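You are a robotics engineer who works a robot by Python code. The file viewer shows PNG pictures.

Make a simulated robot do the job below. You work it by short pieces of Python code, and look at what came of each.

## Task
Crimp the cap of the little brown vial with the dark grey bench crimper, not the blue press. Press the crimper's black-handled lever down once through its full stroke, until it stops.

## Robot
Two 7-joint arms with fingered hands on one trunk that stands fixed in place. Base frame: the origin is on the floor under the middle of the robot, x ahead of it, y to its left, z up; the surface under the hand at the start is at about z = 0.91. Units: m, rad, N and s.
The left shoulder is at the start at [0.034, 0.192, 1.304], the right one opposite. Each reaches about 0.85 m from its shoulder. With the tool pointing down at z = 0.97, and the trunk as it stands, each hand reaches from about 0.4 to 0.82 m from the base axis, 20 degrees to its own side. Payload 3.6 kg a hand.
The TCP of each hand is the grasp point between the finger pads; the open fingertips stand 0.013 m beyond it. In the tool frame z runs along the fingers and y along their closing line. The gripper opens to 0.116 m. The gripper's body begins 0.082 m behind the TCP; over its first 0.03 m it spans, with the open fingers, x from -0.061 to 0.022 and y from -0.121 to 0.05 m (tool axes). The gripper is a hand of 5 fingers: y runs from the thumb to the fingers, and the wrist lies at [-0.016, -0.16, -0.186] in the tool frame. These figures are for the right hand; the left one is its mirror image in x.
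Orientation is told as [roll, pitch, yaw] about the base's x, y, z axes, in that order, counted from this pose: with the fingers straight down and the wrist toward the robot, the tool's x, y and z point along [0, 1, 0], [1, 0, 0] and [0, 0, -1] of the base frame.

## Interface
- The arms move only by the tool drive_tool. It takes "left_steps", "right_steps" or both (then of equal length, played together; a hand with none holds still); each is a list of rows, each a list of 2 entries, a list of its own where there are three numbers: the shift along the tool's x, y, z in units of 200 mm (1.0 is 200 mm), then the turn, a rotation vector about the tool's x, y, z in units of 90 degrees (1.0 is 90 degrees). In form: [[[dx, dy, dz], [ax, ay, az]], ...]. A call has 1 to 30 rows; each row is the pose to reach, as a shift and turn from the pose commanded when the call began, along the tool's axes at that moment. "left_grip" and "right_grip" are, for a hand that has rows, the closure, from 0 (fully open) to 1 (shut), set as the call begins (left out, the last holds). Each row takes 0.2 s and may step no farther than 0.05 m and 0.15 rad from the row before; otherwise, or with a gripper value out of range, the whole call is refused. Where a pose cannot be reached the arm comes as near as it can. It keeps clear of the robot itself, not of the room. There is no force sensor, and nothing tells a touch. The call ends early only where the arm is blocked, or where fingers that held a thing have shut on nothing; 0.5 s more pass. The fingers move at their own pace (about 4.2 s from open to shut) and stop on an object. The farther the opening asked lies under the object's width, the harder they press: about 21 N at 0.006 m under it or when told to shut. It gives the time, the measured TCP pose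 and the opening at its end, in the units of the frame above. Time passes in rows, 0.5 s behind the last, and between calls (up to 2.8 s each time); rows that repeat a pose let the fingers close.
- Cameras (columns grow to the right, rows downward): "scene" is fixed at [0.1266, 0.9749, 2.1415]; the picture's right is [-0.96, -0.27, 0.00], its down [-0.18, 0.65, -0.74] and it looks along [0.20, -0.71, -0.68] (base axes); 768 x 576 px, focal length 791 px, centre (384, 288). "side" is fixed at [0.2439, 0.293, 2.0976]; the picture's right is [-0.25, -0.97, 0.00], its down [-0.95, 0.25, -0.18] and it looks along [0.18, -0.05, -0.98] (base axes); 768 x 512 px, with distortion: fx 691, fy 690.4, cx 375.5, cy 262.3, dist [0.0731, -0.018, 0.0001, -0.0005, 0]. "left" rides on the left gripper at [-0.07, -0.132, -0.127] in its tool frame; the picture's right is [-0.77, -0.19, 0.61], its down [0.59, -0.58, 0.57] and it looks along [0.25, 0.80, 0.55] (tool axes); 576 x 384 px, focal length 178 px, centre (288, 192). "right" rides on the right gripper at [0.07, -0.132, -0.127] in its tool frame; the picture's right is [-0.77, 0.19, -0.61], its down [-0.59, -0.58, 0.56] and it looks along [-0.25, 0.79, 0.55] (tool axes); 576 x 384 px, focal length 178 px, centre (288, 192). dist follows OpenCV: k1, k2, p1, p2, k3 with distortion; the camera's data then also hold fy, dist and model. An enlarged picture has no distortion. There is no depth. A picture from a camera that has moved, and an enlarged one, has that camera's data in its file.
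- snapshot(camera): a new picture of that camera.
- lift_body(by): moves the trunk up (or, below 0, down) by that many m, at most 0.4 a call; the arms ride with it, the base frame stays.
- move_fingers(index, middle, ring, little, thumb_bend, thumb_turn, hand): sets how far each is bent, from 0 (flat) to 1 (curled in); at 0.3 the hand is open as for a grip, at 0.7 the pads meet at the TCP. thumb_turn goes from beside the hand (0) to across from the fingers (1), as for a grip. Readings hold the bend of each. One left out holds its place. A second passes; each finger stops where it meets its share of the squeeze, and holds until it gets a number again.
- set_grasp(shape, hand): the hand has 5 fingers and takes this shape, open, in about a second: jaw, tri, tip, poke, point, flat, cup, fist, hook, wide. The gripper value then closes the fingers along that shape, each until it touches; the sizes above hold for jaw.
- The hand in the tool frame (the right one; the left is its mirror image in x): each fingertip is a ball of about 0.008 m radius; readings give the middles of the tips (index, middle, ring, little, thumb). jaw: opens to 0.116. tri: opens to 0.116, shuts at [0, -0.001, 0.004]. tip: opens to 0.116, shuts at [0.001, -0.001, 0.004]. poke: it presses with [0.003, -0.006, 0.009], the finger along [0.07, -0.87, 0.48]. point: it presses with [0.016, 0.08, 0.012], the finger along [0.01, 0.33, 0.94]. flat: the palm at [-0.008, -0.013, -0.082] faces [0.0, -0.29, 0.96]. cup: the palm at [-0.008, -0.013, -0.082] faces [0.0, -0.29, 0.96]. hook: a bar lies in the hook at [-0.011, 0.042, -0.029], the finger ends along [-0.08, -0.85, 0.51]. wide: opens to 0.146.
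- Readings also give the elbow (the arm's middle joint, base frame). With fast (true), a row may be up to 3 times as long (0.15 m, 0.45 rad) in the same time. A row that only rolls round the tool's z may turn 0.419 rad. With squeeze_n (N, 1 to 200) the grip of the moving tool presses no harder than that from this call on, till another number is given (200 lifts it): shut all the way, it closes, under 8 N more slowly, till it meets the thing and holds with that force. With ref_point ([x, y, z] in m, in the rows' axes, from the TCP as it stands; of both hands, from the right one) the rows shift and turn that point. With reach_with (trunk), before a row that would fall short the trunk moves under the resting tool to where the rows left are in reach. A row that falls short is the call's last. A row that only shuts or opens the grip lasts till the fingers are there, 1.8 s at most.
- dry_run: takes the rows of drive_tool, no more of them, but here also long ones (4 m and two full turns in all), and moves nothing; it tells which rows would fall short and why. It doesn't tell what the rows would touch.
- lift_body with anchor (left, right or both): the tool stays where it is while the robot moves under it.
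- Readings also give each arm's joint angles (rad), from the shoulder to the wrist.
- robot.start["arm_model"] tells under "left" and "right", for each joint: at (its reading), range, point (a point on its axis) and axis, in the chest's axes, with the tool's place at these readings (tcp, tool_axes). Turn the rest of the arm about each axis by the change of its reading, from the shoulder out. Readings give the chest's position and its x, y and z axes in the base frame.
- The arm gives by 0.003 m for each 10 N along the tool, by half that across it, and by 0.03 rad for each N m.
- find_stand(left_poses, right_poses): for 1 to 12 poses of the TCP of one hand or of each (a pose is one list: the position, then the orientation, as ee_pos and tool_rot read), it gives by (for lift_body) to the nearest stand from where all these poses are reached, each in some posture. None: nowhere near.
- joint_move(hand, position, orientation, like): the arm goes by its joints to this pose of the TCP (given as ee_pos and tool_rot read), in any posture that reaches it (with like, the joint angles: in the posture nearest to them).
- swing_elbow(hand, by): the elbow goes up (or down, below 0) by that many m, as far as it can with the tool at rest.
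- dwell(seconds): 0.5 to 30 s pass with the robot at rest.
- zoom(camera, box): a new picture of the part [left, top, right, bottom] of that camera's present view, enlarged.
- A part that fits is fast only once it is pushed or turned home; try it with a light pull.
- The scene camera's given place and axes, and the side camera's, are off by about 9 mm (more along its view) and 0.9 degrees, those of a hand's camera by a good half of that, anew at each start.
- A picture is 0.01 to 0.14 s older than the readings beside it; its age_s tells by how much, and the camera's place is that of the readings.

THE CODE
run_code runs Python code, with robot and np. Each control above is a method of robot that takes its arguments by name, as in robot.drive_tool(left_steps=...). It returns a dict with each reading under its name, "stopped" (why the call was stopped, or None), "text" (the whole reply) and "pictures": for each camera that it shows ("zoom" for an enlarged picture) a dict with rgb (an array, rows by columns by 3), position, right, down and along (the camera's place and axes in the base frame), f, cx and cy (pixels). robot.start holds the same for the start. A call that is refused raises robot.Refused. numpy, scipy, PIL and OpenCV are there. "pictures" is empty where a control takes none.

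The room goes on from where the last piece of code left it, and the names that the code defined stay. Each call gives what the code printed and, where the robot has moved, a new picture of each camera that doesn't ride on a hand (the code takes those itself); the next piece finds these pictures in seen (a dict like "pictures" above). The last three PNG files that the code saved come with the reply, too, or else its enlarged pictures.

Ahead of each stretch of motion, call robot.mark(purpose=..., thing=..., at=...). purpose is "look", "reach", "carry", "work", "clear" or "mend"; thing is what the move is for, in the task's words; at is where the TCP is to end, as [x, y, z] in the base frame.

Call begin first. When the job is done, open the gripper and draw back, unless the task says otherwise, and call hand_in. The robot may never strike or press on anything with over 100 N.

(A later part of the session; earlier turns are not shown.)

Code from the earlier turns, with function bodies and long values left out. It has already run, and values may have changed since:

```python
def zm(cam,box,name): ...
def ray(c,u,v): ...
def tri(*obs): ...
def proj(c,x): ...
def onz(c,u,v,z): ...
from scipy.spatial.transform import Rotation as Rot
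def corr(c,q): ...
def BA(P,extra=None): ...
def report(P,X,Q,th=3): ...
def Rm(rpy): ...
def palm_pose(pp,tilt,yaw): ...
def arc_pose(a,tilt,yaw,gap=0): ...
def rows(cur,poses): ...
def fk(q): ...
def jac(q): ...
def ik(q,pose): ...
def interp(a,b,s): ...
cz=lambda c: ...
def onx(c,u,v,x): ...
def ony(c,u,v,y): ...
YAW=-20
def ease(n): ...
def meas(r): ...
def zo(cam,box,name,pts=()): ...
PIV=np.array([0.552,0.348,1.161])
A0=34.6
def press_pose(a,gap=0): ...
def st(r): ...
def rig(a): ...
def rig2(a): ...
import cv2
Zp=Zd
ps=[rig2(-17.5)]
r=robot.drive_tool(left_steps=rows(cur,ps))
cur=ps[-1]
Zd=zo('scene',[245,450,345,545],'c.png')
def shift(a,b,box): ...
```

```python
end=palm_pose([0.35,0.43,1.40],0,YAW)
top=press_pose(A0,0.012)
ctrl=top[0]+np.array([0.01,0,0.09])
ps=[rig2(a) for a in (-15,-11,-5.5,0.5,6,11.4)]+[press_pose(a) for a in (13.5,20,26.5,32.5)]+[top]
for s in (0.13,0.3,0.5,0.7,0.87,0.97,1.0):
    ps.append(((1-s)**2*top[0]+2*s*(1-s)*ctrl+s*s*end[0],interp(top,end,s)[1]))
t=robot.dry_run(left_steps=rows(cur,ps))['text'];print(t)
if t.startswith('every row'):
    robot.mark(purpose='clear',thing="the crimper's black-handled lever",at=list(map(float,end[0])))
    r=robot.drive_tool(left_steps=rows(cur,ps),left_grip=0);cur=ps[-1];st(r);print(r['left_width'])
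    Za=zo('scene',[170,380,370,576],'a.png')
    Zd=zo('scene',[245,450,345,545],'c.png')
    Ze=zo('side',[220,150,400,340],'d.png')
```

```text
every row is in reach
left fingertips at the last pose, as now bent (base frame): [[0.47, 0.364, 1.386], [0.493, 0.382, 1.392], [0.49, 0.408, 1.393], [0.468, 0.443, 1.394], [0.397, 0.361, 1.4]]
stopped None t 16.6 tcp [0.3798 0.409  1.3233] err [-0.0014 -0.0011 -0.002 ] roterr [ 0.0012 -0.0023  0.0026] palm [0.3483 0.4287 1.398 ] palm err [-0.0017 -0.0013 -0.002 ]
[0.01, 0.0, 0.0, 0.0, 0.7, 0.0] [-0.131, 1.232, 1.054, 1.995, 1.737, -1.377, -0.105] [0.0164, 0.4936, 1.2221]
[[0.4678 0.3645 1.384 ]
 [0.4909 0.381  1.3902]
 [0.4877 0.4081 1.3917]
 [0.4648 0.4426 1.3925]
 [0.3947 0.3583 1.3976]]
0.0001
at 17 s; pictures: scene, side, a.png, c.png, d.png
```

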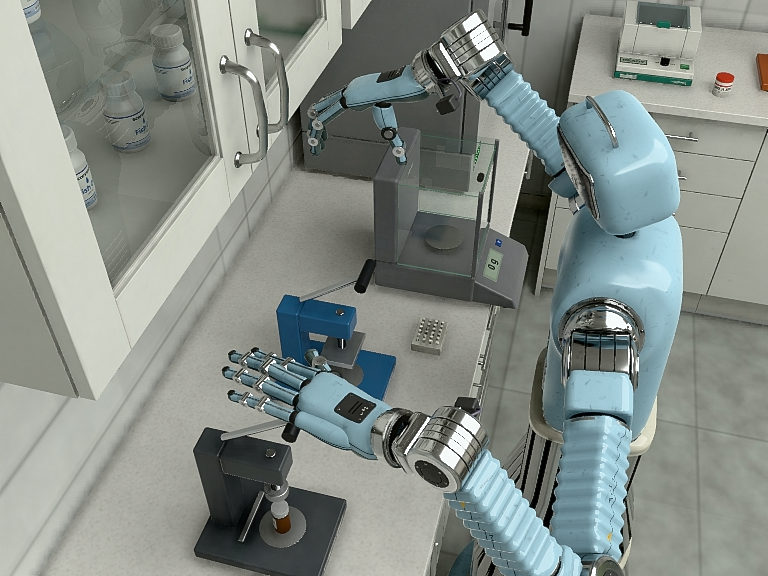

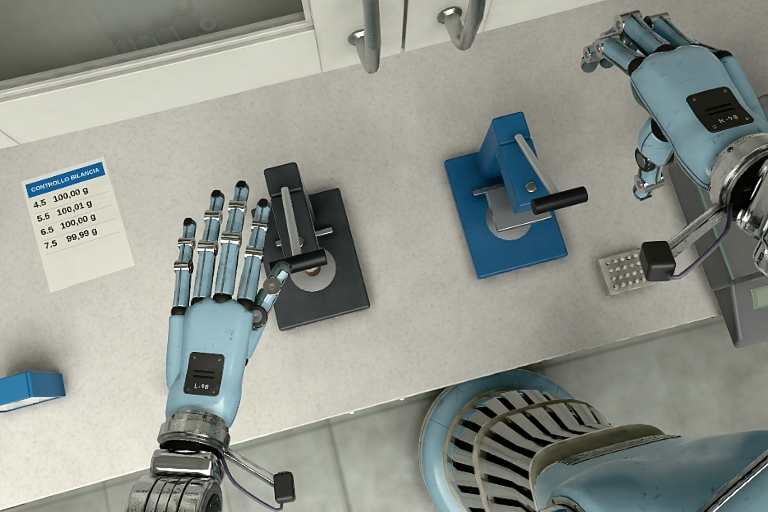

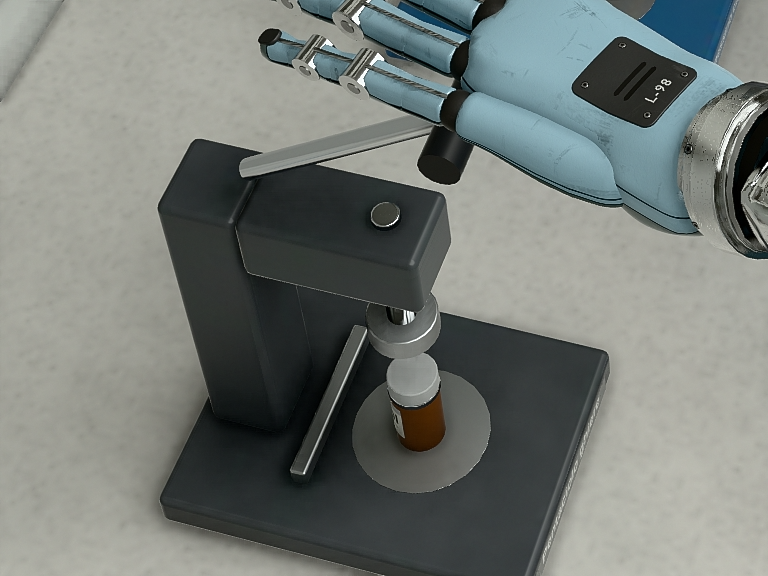

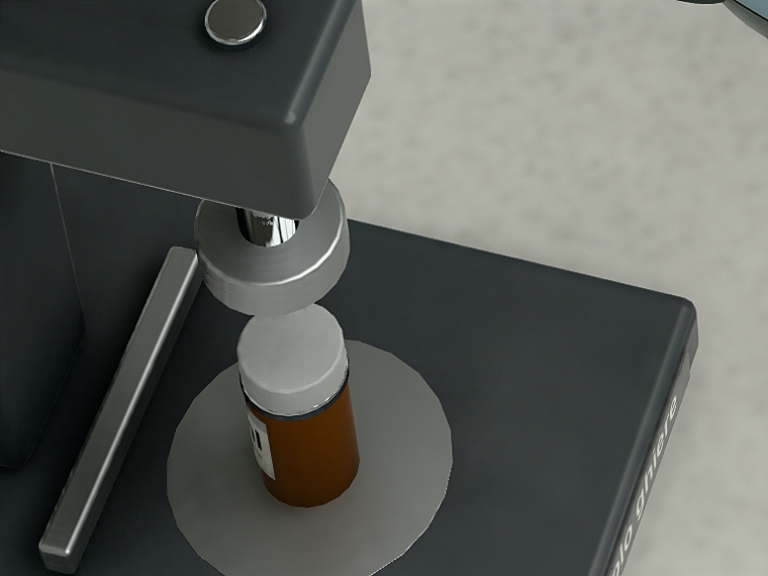

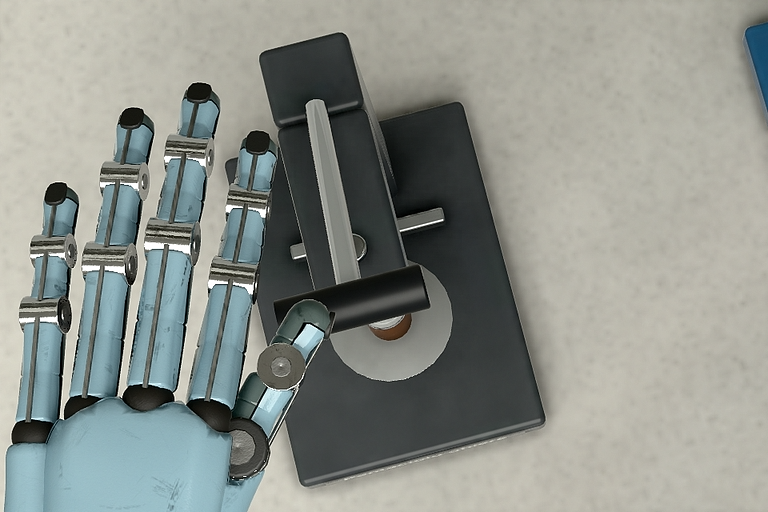

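Request:
hand_in()

```text
Handed in.
```

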